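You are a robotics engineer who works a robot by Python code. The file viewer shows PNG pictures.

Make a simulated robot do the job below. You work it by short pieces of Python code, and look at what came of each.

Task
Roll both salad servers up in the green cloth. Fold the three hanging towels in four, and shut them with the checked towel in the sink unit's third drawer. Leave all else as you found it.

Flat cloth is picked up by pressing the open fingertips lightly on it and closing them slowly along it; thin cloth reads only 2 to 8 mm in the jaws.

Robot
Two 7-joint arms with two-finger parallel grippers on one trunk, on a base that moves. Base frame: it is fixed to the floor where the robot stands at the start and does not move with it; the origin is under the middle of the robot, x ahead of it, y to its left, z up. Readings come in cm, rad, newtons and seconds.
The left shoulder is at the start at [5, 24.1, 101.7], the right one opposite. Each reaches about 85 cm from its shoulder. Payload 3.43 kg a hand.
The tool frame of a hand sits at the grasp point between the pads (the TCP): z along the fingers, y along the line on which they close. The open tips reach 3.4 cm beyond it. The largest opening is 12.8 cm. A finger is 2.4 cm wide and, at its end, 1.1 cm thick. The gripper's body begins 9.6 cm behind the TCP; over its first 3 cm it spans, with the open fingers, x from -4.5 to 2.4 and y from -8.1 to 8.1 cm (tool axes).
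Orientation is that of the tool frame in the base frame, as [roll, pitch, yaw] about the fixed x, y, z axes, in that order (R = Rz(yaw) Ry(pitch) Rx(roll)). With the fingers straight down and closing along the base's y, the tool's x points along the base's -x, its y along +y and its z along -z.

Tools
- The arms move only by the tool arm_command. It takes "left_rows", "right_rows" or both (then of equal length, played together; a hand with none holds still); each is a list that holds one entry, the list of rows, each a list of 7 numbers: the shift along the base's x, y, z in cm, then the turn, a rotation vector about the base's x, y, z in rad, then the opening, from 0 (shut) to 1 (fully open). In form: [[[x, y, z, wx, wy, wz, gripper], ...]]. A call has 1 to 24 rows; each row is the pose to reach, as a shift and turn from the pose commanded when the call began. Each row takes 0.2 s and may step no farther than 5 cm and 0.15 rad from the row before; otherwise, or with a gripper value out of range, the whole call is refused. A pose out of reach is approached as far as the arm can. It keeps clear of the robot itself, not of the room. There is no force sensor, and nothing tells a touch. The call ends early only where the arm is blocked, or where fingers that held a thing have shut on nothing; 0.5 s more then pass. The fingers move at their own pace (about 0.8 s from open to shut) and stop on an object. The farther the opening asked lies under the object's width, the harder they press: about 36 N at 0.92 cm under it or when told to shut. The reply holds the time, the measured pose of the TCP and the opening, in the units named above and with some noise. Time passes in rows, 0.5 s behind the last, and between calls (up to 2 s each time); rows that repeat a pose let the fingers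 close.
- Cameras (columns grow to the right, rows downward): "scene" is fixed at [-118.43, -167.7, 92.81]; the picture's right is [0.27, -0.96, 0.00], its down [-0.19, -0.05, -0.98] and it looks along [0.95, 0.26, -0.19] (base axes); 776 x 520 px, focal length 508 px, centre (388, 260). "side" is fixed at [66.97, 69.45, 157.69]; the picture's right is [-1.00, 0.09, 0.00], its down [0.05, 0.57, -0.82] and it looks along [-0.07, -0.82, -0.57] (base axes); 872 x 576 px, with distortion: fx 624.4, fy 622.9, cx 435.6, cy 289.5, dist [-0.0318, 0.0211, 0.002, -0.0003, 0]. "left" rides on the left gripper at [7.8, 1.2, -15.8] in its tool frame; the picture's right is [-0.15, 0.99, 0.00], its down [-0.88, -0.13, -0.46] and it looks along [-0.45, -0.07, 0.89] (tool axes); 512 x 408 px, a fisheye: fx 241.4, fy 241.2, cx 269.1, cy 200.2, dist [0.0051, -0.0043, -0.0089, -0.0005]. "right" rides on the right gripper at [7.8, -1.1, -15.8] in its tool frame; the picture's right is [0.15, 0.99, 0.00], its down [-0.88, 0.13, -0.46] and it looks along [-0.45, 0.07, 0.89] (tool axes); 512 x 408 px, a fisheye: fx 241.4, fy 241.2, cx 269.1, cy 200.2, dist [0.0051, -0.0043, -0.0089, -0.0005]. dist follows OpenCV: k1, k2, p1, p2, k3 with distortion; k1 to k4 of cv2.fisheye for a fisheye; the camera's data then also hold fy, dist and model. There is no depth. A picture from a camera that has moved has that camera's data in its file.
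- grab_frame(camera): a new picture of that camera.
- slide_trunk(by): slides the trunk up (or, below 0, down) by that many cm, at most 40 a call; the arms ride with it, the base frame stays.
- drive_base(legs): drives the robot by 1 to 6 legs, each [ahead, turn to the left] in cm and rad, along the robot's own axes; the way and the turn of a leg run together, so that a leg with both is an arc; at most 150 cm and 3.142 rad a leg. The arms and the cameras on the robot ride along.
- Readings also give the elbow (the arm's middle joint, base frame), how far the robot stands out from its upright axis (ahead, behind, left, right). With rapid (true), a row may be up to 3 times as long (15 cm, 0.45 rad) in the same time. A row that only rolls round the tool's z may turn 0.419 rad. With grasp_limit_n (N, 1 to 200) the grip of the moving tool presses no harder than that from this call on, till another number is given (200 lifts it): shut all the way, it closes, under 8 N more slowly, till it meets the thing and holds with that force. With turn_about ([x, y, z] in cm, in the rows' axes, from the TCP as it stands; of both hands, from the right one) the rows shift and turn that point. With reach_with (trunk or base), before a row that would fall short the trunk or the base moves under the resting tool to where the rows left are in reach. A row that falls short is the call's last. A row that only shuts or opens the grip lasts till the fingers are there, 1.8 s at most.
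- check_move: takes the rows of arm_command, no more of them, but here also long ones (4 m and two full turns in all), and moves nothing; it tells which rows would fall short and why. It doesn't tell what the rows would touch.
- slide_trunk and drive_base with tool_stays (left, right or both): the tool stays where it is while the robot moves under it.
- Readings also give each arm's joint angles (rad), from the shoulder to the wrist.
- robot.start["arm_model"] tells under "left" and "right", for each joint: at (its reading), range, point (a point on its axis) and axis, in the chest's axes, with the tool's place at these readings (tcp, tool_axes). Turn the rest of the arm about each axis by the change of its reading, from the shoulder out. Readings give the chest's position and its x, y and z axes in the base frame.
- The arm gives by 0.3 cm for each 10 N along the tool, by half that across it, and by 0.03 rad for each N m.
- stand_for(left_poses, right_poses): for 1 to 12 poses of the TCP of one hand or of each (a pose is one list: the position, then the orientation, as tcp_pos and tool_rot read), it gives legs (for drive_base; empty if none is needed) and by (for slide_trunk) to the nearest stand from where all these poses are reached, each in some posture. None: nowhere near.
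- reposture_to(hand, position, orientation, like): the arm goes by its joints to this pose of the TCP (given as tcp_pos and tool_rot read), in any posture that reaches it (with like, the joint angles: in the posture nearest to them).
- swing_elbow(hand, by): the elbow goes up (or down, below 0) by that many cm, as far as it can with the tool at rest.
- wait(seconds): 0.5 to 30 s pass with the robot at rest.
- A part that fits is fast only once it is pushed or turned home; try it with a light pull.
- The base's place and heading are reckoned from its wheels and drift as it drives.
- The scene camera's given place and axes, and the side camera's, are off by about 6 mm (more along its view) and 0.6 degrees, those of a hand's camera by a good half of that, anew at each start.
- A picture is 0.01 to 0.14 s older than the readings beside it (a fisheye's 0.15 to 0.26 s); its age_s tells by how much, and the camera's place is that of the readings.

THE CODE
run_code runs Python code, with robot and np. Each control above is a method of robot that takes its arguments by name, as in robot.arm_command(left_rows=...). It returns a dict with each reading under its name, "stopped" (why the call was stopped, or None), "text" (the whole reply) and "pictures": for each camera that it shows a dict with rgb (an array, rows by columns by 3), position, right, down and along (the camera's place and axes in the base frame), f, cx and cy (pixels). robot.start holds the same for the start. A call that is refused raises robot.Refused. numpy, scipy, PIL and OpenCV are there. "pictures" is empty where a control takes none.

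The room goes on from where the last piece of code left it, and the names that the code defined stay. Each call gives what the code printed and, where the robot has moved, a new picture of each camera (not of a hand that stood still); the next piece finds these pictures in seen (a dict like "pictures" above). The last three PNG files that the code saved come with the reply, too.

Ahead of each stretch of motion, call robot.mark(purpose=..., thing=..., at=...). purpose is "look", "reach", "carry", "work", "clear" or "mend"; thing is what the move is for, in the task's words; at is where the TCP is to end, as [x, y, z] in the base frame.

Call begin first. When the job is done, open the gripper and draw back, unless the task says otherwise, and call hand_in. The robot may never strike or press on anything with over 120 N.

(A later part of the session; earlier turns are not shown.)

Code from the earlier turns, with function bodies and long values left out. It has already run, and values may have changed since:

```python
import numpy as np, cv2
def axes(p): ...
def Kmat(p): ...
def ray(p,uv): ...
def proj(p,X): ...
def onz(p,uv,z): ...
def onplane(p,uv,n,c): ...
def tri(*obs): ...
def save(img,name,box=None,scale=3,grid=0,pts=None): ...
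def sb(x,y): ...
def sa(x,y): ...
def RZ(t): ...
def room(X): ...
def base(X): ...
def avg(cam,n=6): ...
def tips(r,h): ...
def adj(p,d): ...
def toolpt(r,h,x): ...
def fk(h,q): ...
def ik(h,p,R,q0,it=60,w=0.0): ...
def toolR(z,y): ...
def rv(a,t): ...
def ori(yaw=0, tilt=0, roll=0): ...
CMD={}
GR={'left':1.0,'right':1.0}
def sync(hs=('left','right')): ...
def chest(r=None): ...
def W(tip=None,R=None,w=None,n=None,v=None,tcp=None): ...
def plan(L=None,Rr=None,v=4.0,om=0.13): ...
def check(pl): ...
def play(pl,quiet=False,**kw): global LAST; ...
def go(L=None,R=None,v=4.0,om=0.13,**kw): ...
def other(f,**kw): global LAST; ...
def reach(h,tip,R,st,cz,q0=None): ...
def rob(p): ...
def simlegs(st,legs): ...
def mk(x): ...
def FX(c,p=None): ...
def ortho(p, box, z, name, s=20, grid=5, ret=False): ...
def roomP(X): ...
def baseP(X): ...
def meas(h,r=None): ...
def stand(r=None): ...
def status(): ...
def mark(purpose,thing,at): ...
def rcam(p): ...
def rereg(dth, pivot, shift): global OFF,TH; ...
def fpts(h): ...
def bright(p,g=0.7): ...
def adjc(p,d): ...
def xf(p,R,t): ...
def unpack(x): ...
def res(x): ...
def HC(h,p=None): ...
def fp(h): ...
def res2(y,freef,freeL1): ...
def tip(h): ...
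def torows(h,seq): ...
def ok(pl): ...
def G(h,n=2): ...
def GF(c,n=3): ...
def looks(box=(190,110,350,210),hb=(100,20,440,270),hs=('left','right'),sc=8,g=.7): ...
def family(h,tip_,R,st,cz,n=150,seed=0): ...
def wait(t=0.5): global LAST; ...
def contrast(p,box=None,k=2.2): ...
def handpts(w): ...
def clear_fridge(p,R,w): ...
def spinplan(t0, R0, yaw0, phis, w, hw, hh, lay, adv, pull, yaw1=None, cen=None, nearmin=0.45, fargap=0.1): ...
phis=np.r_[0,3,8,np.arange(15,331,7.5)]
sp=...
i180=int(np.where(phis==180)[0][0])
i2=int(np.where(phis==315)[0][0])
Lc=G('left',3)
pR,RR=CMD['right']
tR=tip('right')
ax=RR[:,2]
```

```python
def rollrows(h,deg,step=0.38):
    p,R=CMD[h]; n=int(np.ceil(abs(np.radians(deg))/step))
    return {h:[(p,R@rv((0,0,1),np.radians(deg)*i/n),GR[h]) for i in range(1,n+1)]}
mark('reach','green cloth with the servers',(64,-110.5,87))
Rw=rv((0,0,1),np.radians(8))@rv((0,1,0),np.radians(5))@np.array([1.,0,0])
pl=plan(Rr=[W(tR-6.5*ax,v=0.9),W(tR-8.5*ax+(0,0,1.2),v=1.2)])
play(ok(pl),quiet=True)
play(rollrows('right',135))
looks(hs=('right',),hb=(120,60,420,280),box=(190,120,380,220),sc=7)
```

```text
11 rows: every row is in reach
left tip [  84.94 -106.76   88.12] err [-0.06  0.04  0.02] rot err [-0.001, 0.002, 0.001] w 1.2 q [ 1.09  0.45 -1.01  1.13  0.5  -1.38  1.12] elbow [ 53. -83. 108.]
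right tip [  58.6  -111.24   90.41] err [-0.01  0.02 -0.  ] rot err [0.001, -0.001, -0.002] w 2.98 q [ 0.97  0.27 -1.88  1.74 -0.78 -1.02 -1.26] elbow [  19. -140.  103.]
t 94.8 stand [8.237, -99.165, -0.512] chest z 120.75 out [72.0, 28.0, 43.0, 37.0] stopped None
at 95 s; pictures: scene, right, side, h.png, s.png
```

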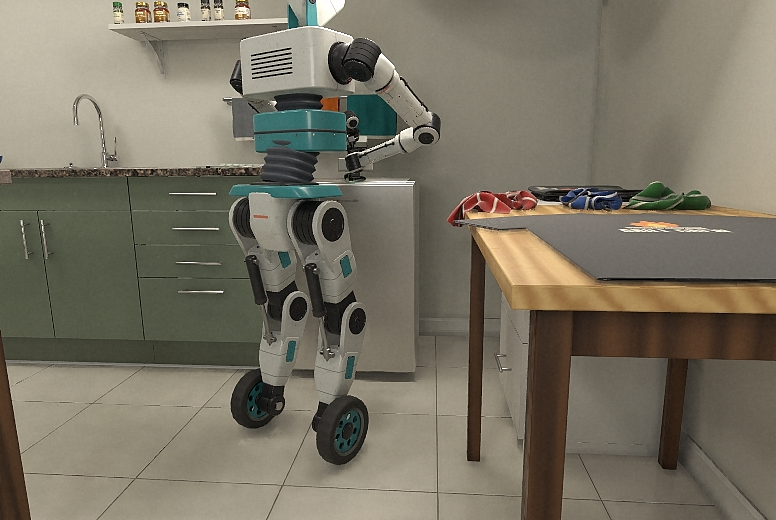

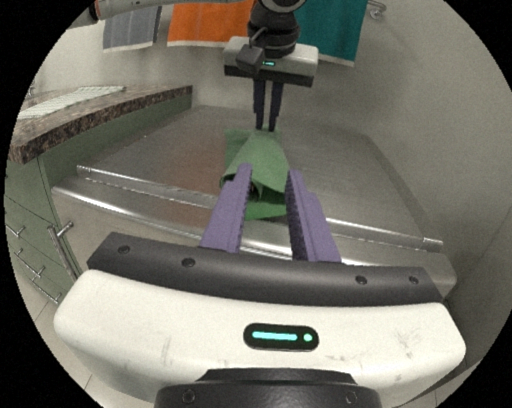

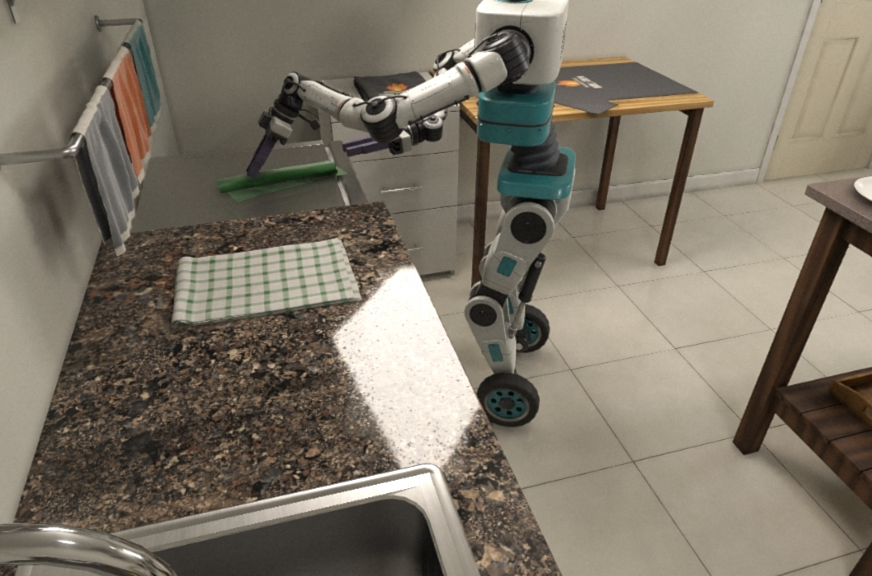

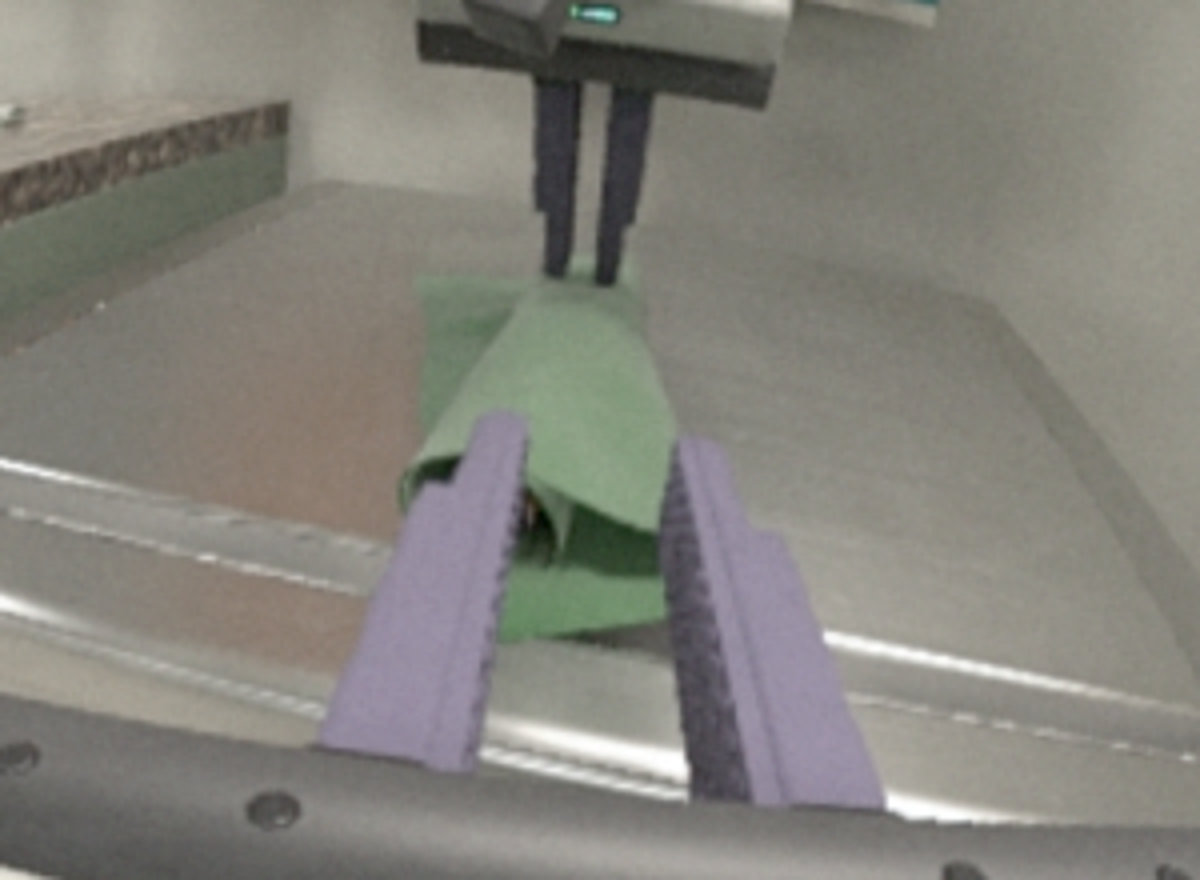

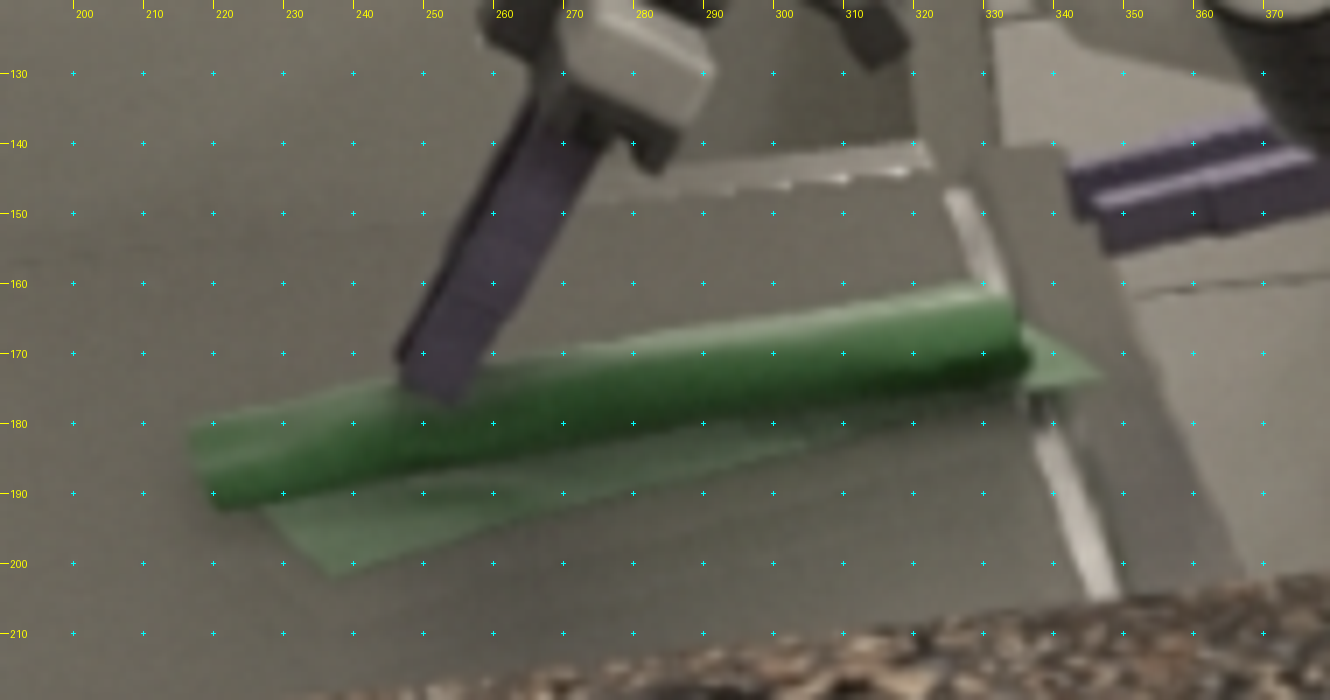

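```python
play(rollrows('right',180),quiet=True)
R0=ori(6,86)
go(R=[W((60,-111,89.3),R0,w=10,n=3),W((60.5,-110.95,89.2),n=2)])
Rb=G('right',4); q=dict(Rb); q['rgb']=np.clip((Rb['rgb']/255.)**0.5*255,0,255).astype('u1'); save(q,'b.png',(190,110,350,200),8,5)
Lc=G('left',3); ortho(contrast(Lc,k=1.5),(66,100,-126,-88),86.5,'a.png',22)
```

```text
left tip [  84.94 -106.78   88.11] err [-0.06  0.02  0.01] rot err [-0.001, 0.002, 0.001] w 1.2 q [ 1.09  0.45 -1.01  1.13  0.5  -1.38  1.12] elbow [ 53. -83. 108.]
right tip [  60.43 -110.95   89.19] err [-0.07 -0.01 -0.01] rot err [-0.004, 0.001, 0.002] w 9.98 q [ 0.16  0.06 -0.92  1.61 -0.94 -0.35  1.1 ] elbow [   6. -126.   90.]
t 98.5 stand [8.237, -99.165, -0.512] chest z 120.8 out [72.0, 28.0, 43.0, 31.0] stopped None
at 99 s; pictures: scene, right, side, b.png, a.png
```

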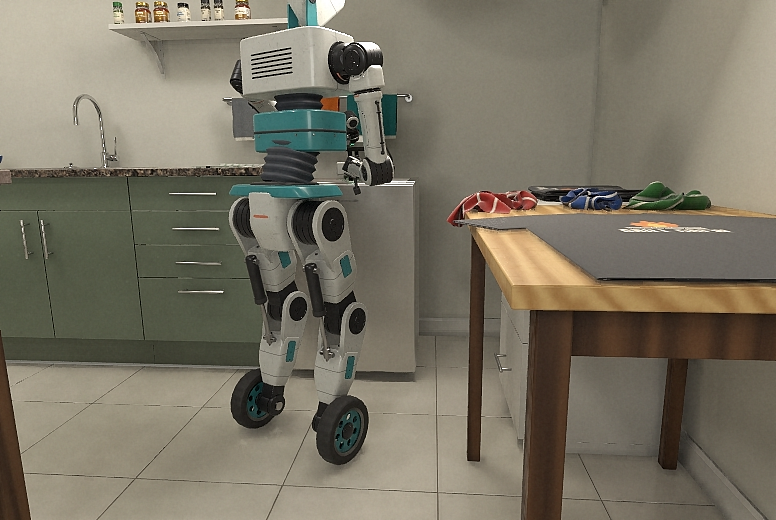

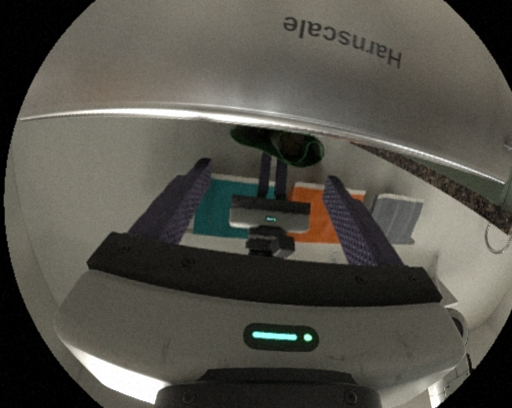

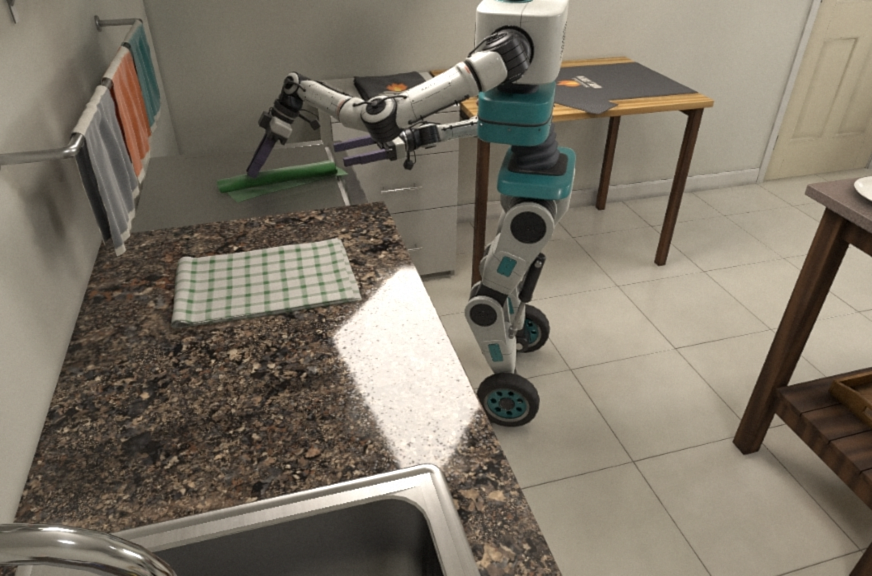

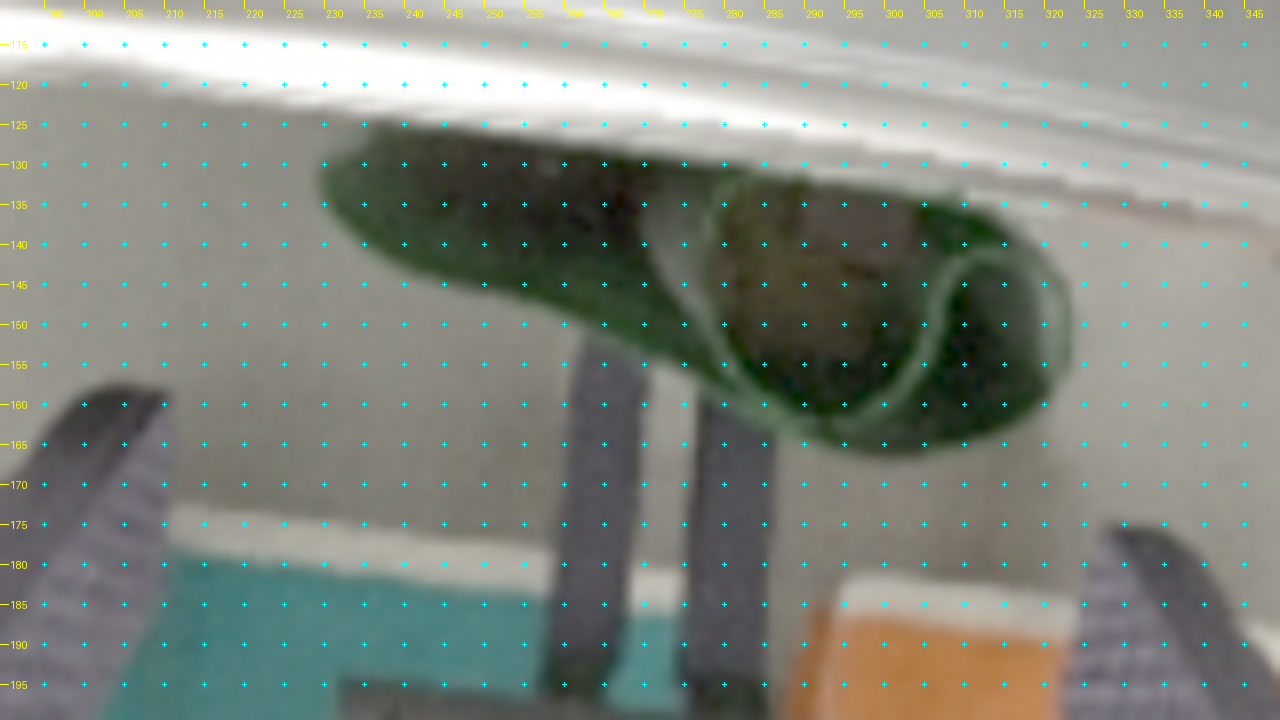

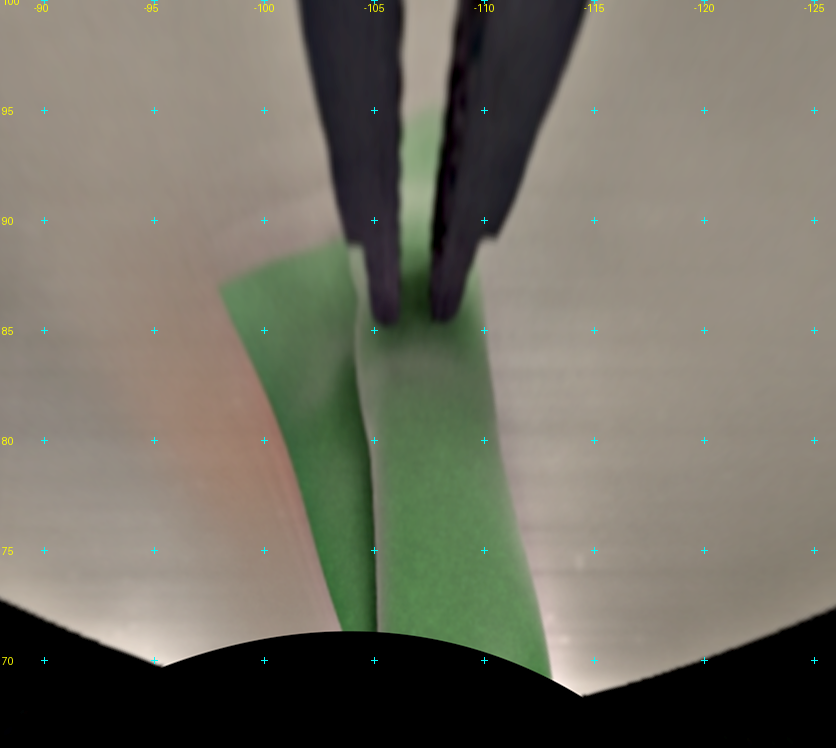

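```python
print(onplane(Rb,[(290,137),(304,138),(283,147),(298,149)],(1,0,0),63.9), onplane(Rb,[(229.5,132),(323.5,151),(300,166.5)],(1,0,0),62.5))
hv=onplane(Rb,(293.5,143),(1,0,0),63.9); print(hv)
yaw=np.degrees(np.arctan2(-106.9-hv[1],85-63.9)); print(yaw)
R0=ori(yaw,86); vc=hv[1]+3.5*np.tan(np.radians(yaw)); t0=np.array([67.3,vc,86.75])
mark('reach','green cloth with the servers',t0-3.4*R0[:,2])
play(ok(plan([None,W((84,-106.3,91),v=1.5),W((78,-102.5,94.5),ori(-10,25),w=4),None,None],
  [W((64,vc+0.2,89.9),R0,w=6),W((67.3,vc+0.65,89.6),w=5.3),W(t0+(0,0.65,0),v=0.7),W(t0,w=3.6,n=2),W(w=0,n=1)])),grasp_limit_n=30)
looks(hs=('left',),hb=(20,0,400,280),box=(190,120,380,220),sc=7)
```

```text
[[  63.9  -108.85   85.86]
 [  63.9  -107.42   85.75]
 [  63.9  -109.37   86.96]
 [  63.9  -107.83   86.95]] [[  62.5  -114.72   85.92]
 [  62.5  -105.65   86.52]
 [  62.5  -107.69   88.38]]
[  63.9  -108.39   86.41]
4.045462360404822
13 rows: every row is in reach
left tip [  77.95 -102.44   94.52] err [-0.05  0.07  0.02] rot err [-0.001, 0.001, -0.004] w 4.01 q [ 1.08  0.7  -0.88  1.53  0.81 -1.63  0.89] elbow [ 53. -75. 110.]
right tip [  67.28 -108.07   86.94] err [-0.02  0.06  0.18] rot err [0.005, -0.003, 0.005] w 2.16 q [ 0.33 -0.14 -0.98  1.21 -1.33 -0.37  1.56] elbow [  13. -123.   92.]
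t 102.8 stand [8.237, -99.165, -0.512] chest z 120.74 out [64.0, 28.0, 50.0, 30.0] stopped None
at 104 s; pictures: scene, right, left, side, h.png, s.png
```

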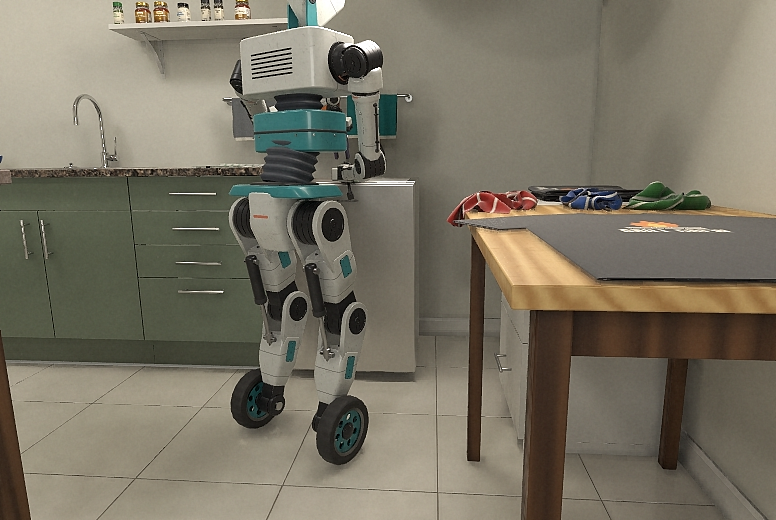

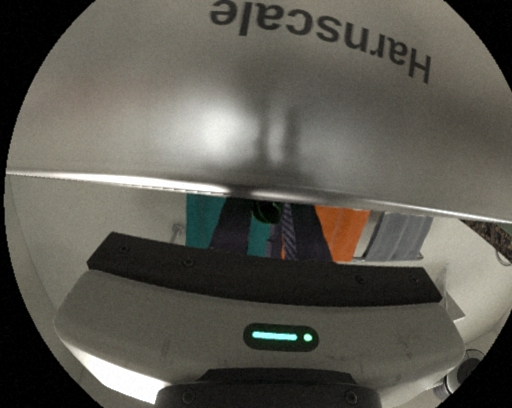

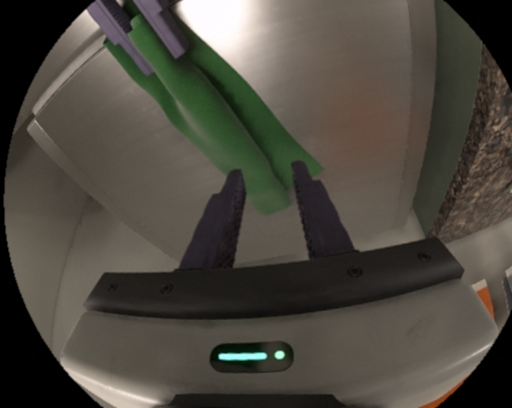

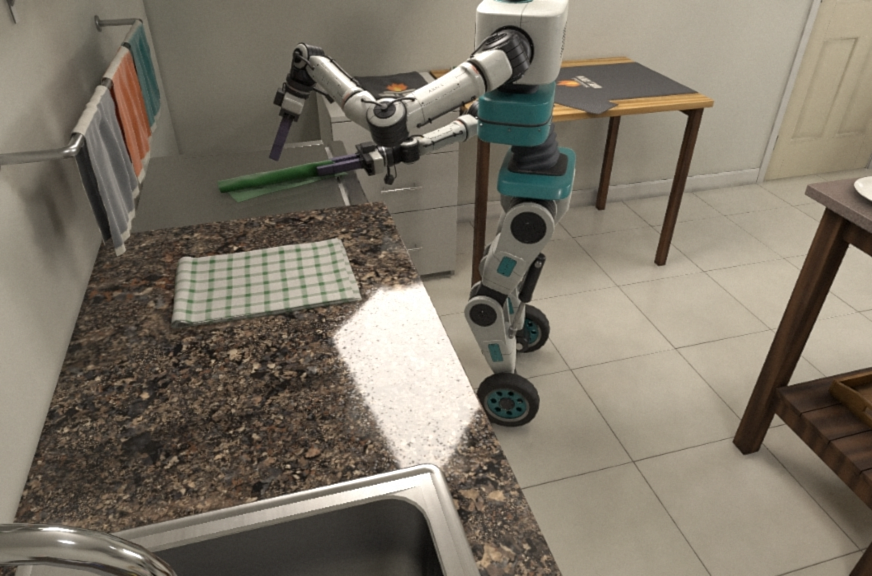

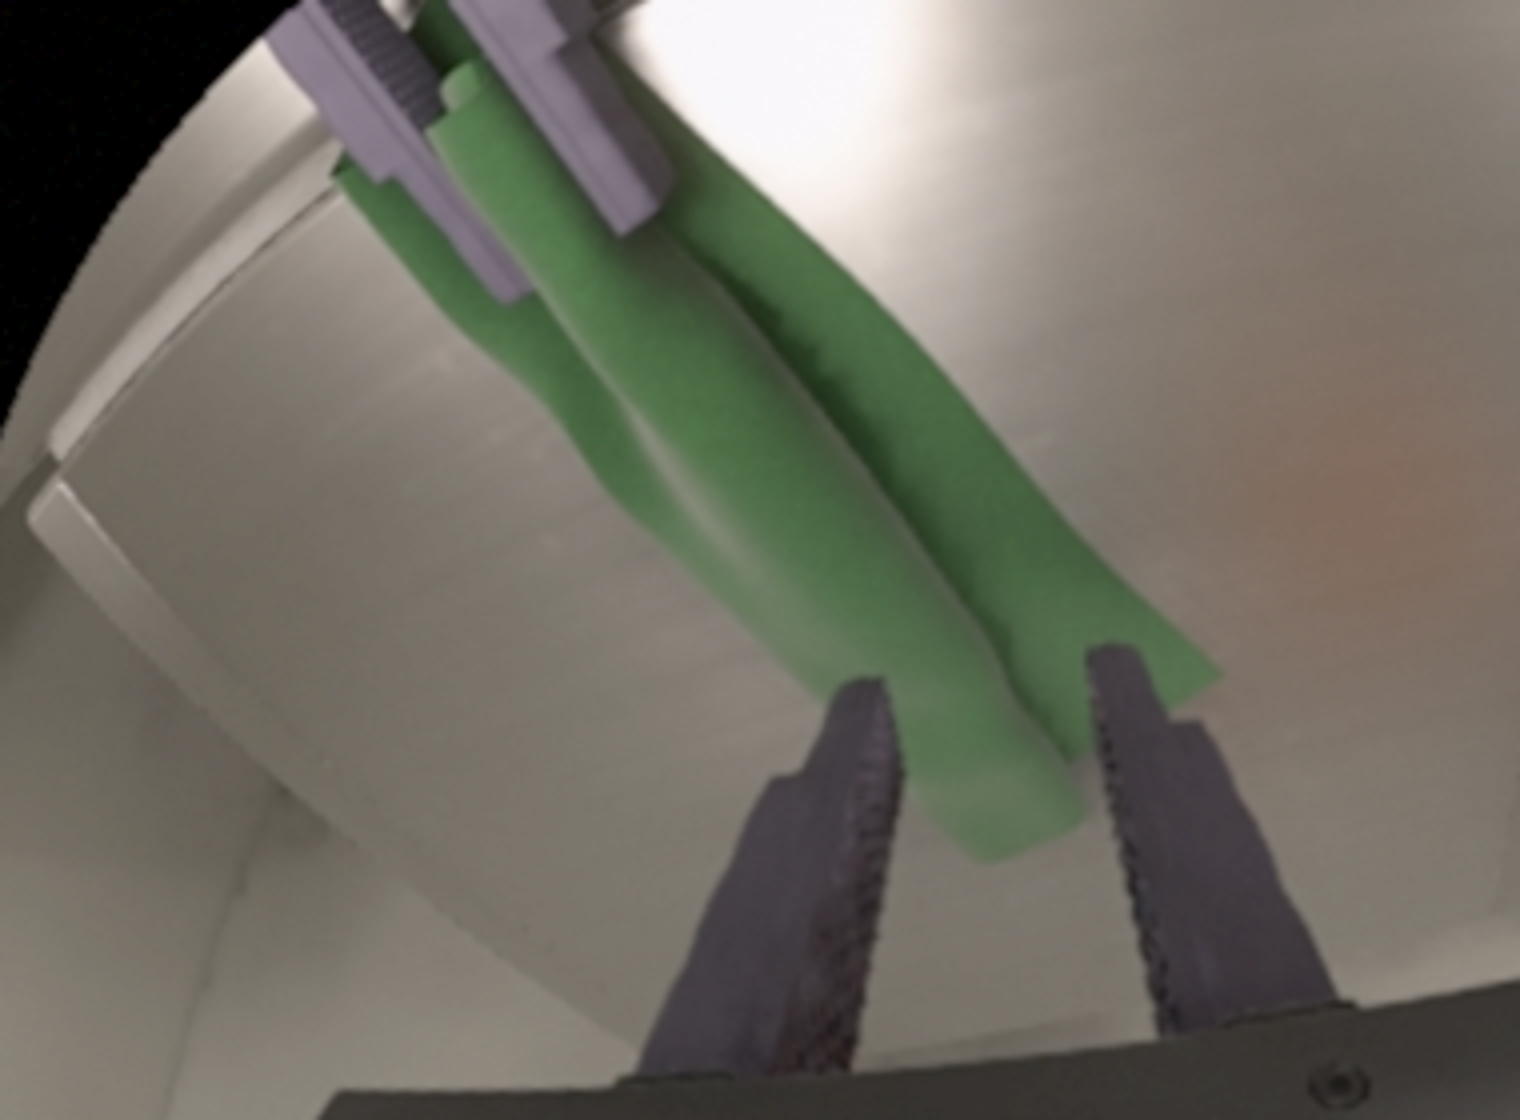

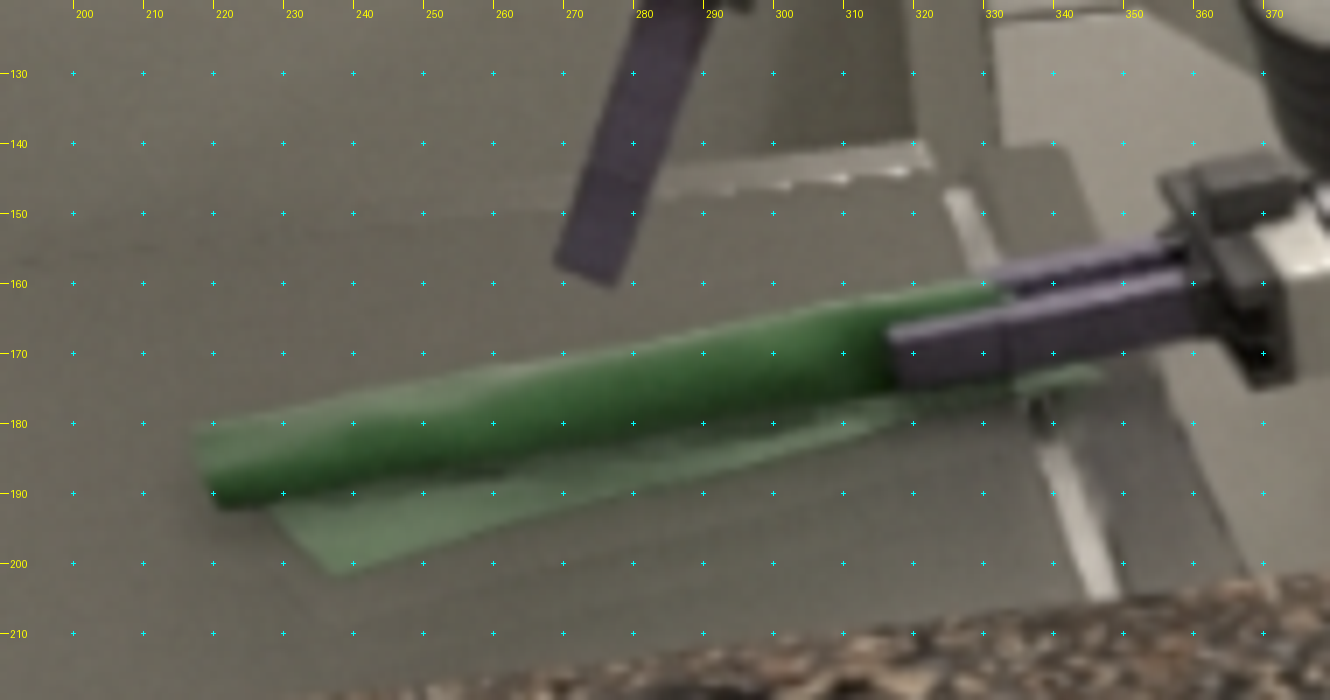

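```python
t0=np.array([67.3,vc,86.93]); ph2=np.r_[0,3,8,np.arange(15,181,7.5)]
sp=spinplan(t0,R0,yaw,ph2,2.2,2.3,1.0,lambda p:3+(p>90),lambda p:np.interp(p,[0,120,180],[0,1.5,1.8]),0.2,cen=(67.3,vc,86.5),nearmin=0.3)
print(np.round([clear_fridge(p,R,2.2) for p,R,g in sp],2))
mark('work','green cloth with the servers',sp[-1][0])
play(ok({'right':sp[2:]}))
looks(hs=('left','right'),hb=(20,0,400,280),box=(190,120,380,220),sc=7)
Lc=G('left',3); ortho(contrast(Lc,k=1.5),(56,100,-126,-88),86.5,'a.png',22)
```

```text
[0.73 0.62 0.43 0.41 0.45 0.56 0.64 0.74 0.81 0.86 0.88 0.9  0.91 0.91 1.11 1.18 1.24 1.3  1.34 1.38 1.4  1.4  1.4  1.38 1.35 1.29]
24 rows: every row is in reach
left tip [  77.96 -102.45   94.53] err [-0.04  0.06  0.03] rot err [-0.001, 0.001, -0.004] w 4.01 q [ 1.08  0.7  -0.88  1.53  0.81 -1.63  0.89] elbow [ 53. -75. 110.]
right tip [  66.85 -106.34   87.46] err [-0.09  0.03 -0.02] rot err [-0.001, 0.004, 0.0] w 2.11 q [ 0.72 -0.06 -1.62  1.17 -1.07 -0.83 -1.19] elbow [  20. -129.   98.]
t 109.4 stand [8.237, -99.165, -0.512] chest z 120.76 out [64.0, 28.0, 50.0, 30.0] stopped None
at 109 s; pictures: scene, right, side, h.png, s.png, a.png
```

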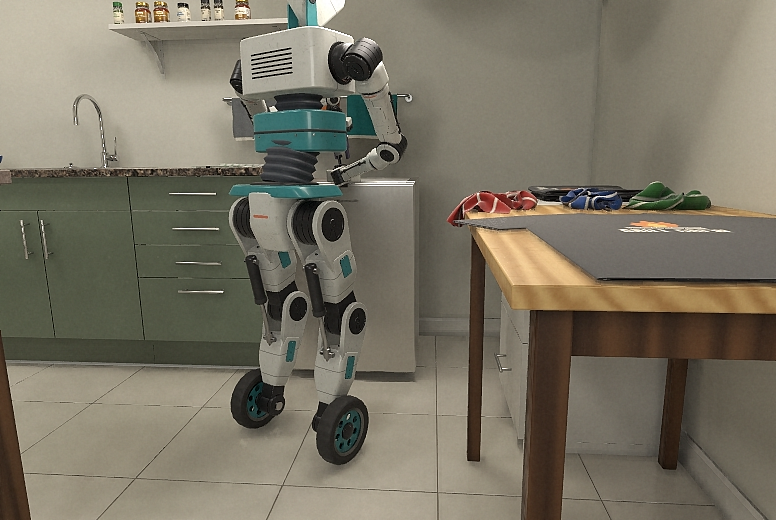

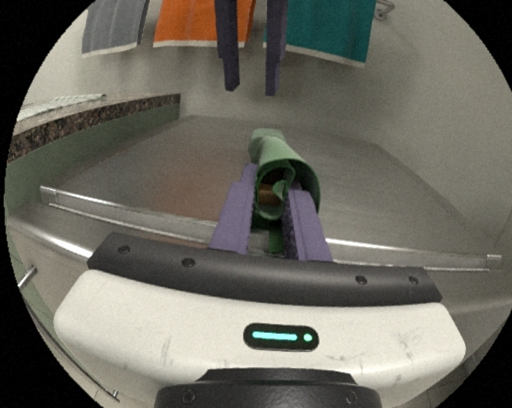

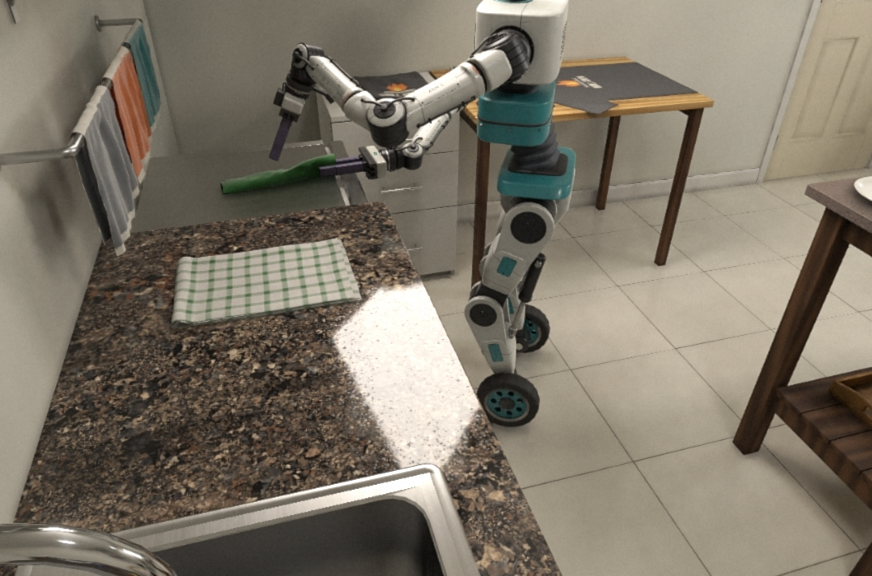

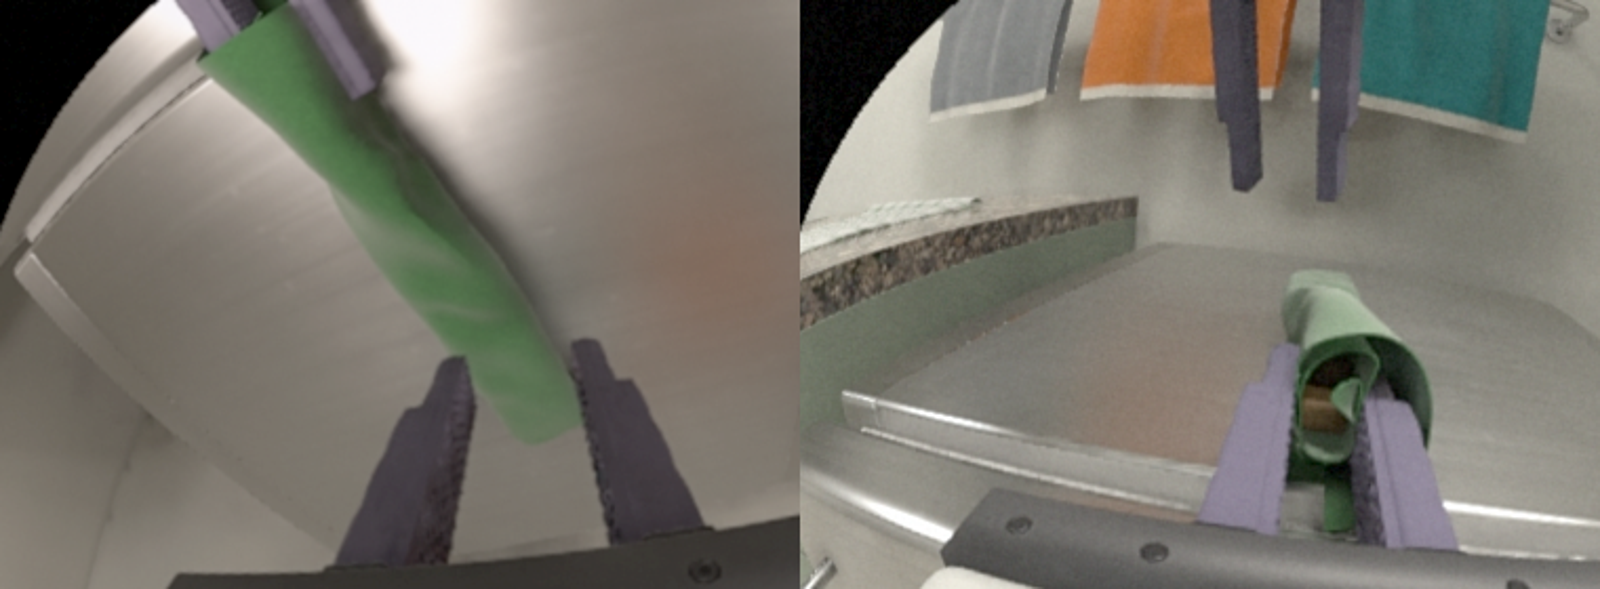

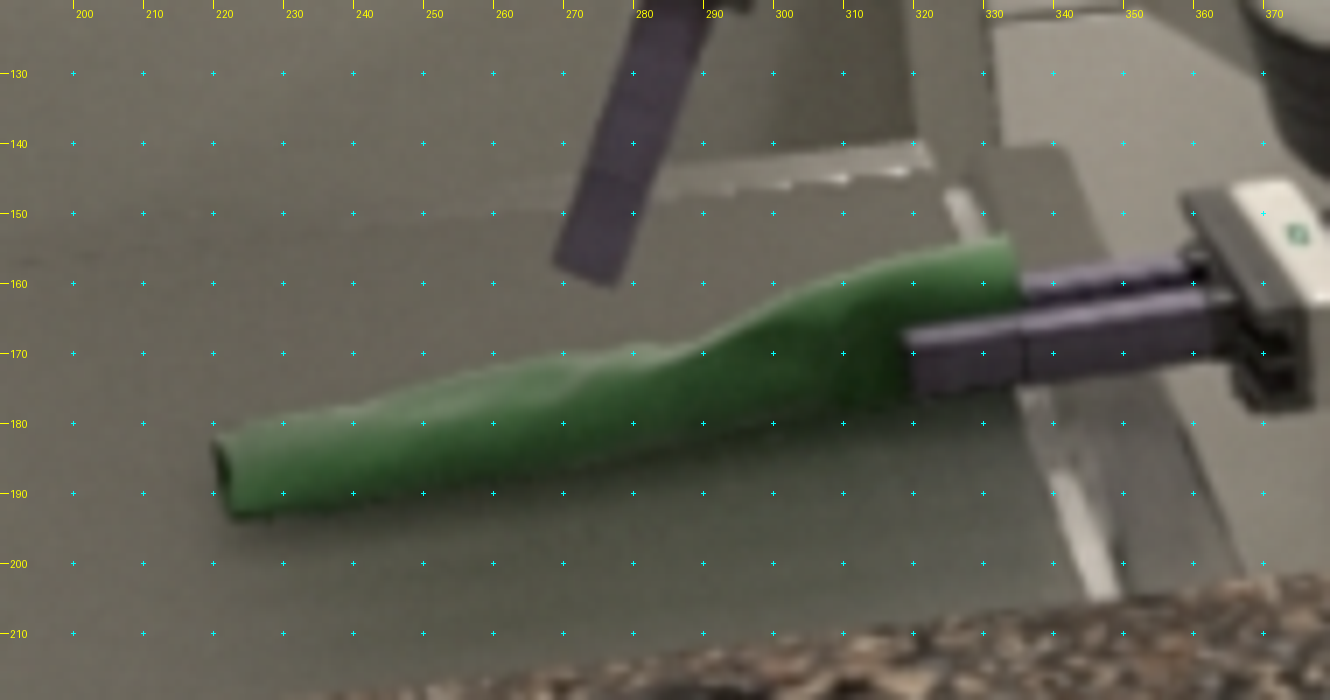

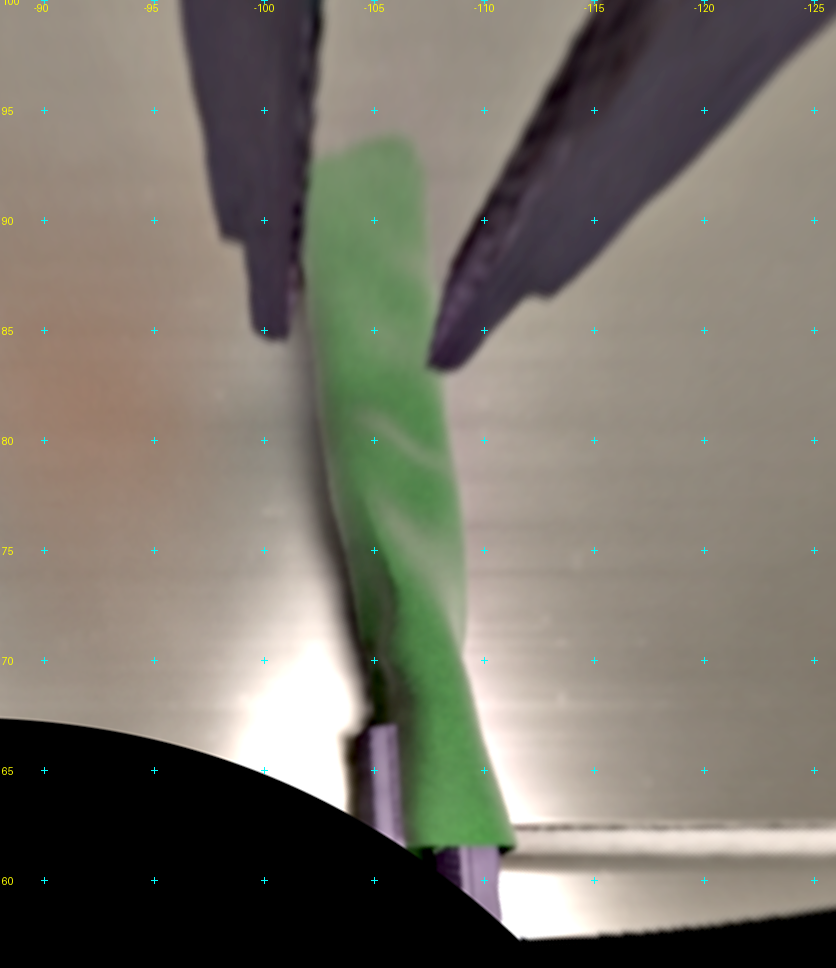

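```python
tR=tip('right'); ax=CMD['right'][1][:,2]; dr=np.array([np.cos(np.radians(5)),np.sin(np.radians(5)),0])
mark('clear','green cloth with the servers',tR-11*ax)
tl=np.array([84.5,-104.9,88.2])
play(ok(plan([W(tl+(0,0,2),ori(4,35),w=1.2),W(tl,v=0.7),None,W(tl+6.5*dr,v=1.0),W(n=1)],
             [None,W(tR-(0,0,0.45)),W(w=2.9,n=1),W(tR-(0,0,0.45)-3*ax),W(tR-5*ax)])))
looks(hs=('left','right'),hb=(20,0,400,280),box=(190,120,380,220),sc=7)
```

```text
15 rows: every row is in reach
left tip [  90.9  -104.33   88.21] err [-0.06 -0.    0.01] rot err [0.001, 0.004, -0.001] w 1.2 q [ 1.18  0.38 -0.97  0.79  0.52 -1.22  0.94] elbow [ 53. -85. 110.]
right tip [  61.91 -106.76   87.54] err [-0.04 -0.04  0.02] rot err [0.001, -0.003, -0.001] w 2.93 q [ 0.66  0.06 -1.64  1.38 -1.08 -0.92 -1.27] elbow [  17. -132.   96.]
t 113.3 stand [8.227, -99.163, -0.512] chest z 120.77 out [76.0, 28.0, 41.0, 30.0] stopped None
at 113 s; pictures: scene, right, left, side, h.png, s.png
```

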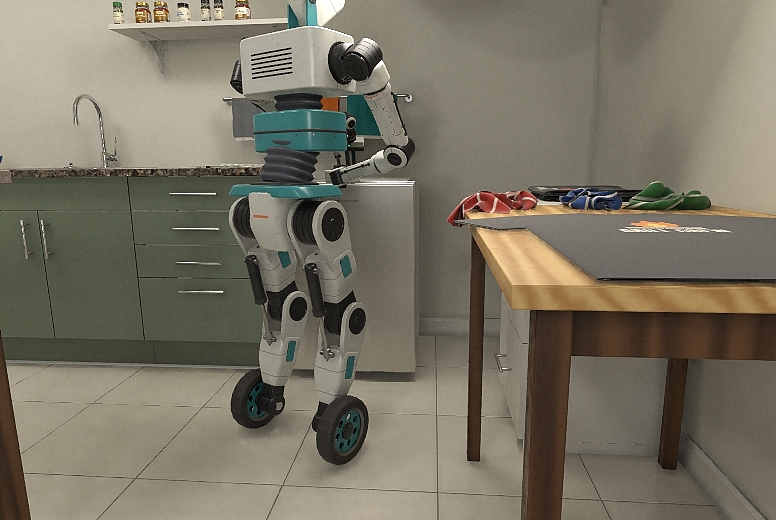

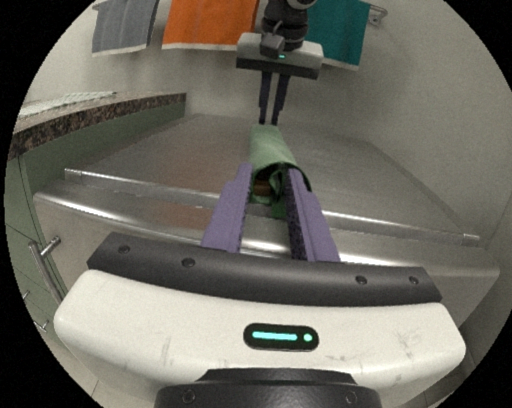

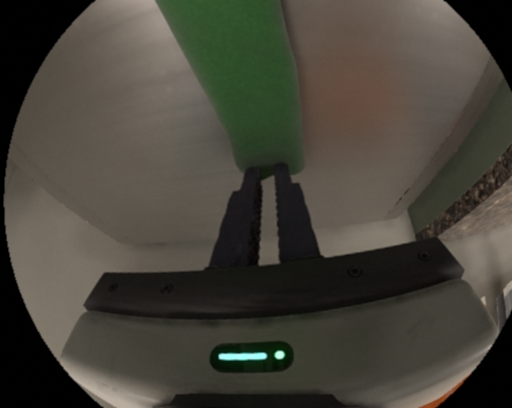

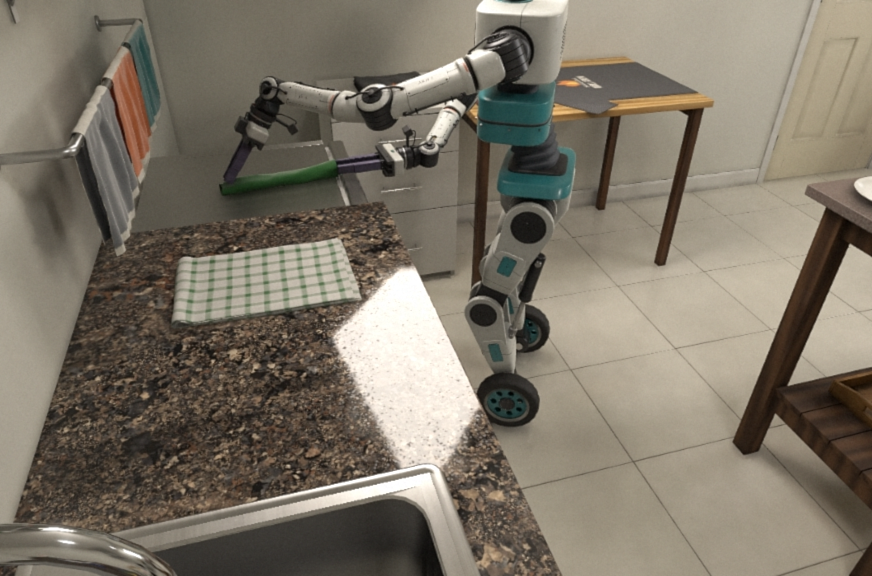

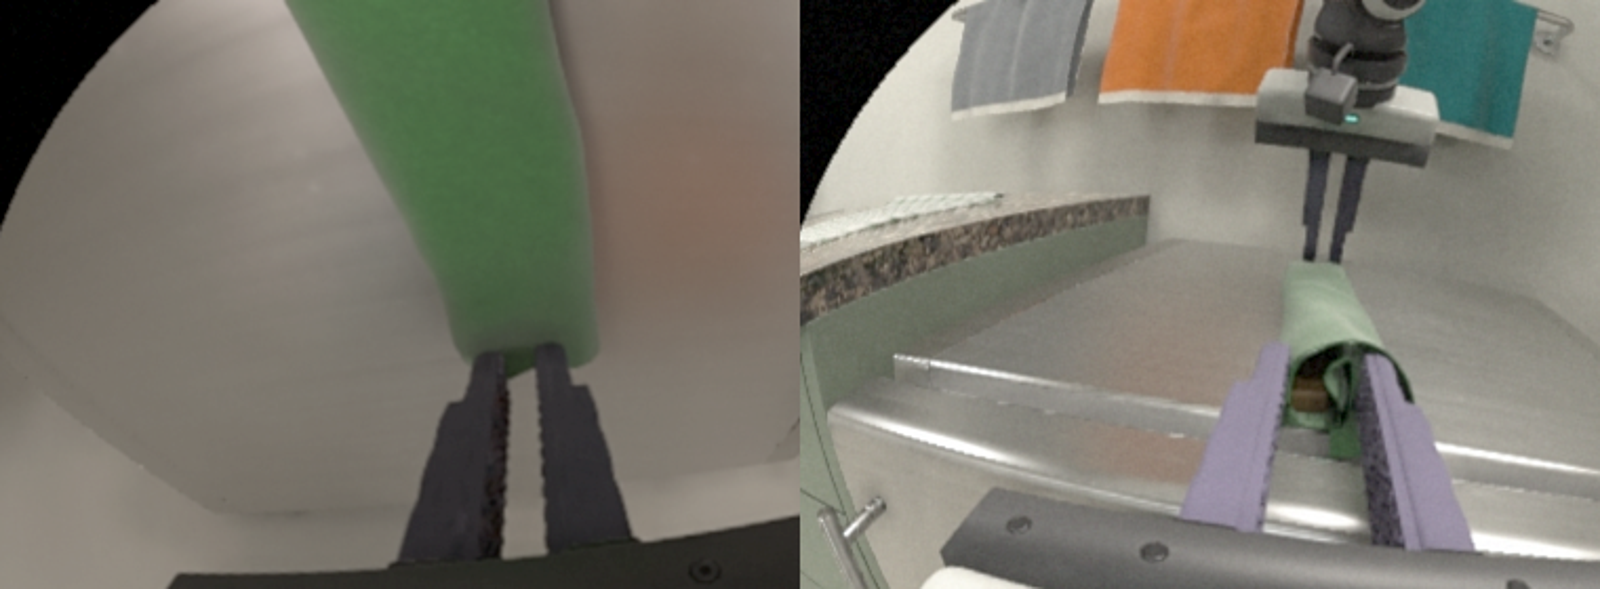

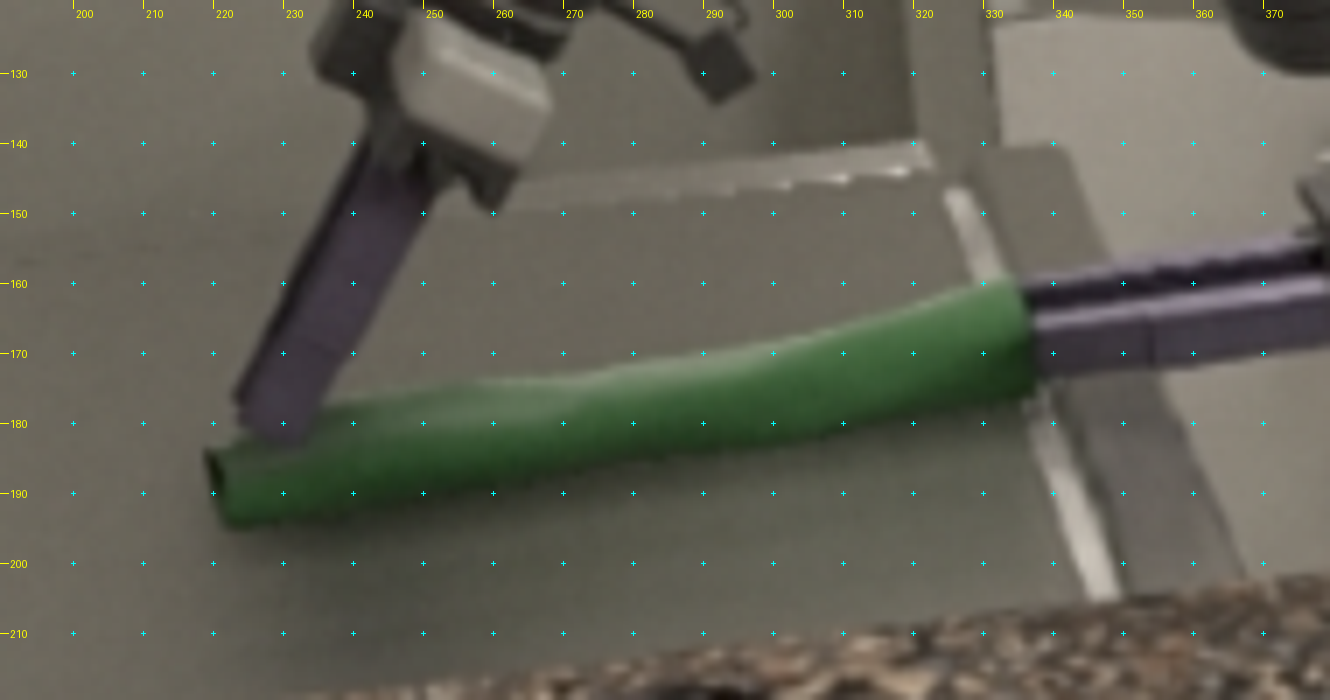

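```python
tR=tip('right'); RR=CMD['right'][1]; ax=RR[:,2]
mark('clear','green cloth with the servers',(52,-108,96))
play(ok(plan([W((89.5,-104,92),v=2),W((76,-98,101),ori(-20,25),w=12.8),W(n=1)],
             [W(tR-3*ax+(0,0,0.3)),W((55,-108,95),rv((0,1,0),np.radians(12))@RR,w=8),W(n=1)])))
looks(hs=('left','right'),hb=(60,0,440,280),box=(190,120,380,220),sc=7)
Lc=G('left',3); ortho(contrast(Lc,k=1.5),(54,100,-122,-88),86.5,'a.png',24)
```

```text
9 rows: every row is in reach
left tip [ 75.95 -97.96 101.06] err [-0.06  0.04  0.06] rot err [-0.0, -0.002, 0.002] w 12.77 q [ 1.12  0.88 -0.79  1.7   1.   -1.7   0.72] elbow [ 53. -70. 113.]
right tip [  54.95 -108.     95.06] err [-0.05 -0.    0.06] rot err [-0.001, 0.001, 0.0] w 7.97 q [ 0.72  0.24 -1.56  2.   -0.53 -1.16 -1.82] elbow [  16. -137.   98.]
t 115.6 stand [8.237, -99.165, -0.512] chest z 120.77 out [61.0, 28.0, 54.0, 35.0] stopped None
at 116 s; pictures: scene, right, left, side, h.png, s.png, a.png
```

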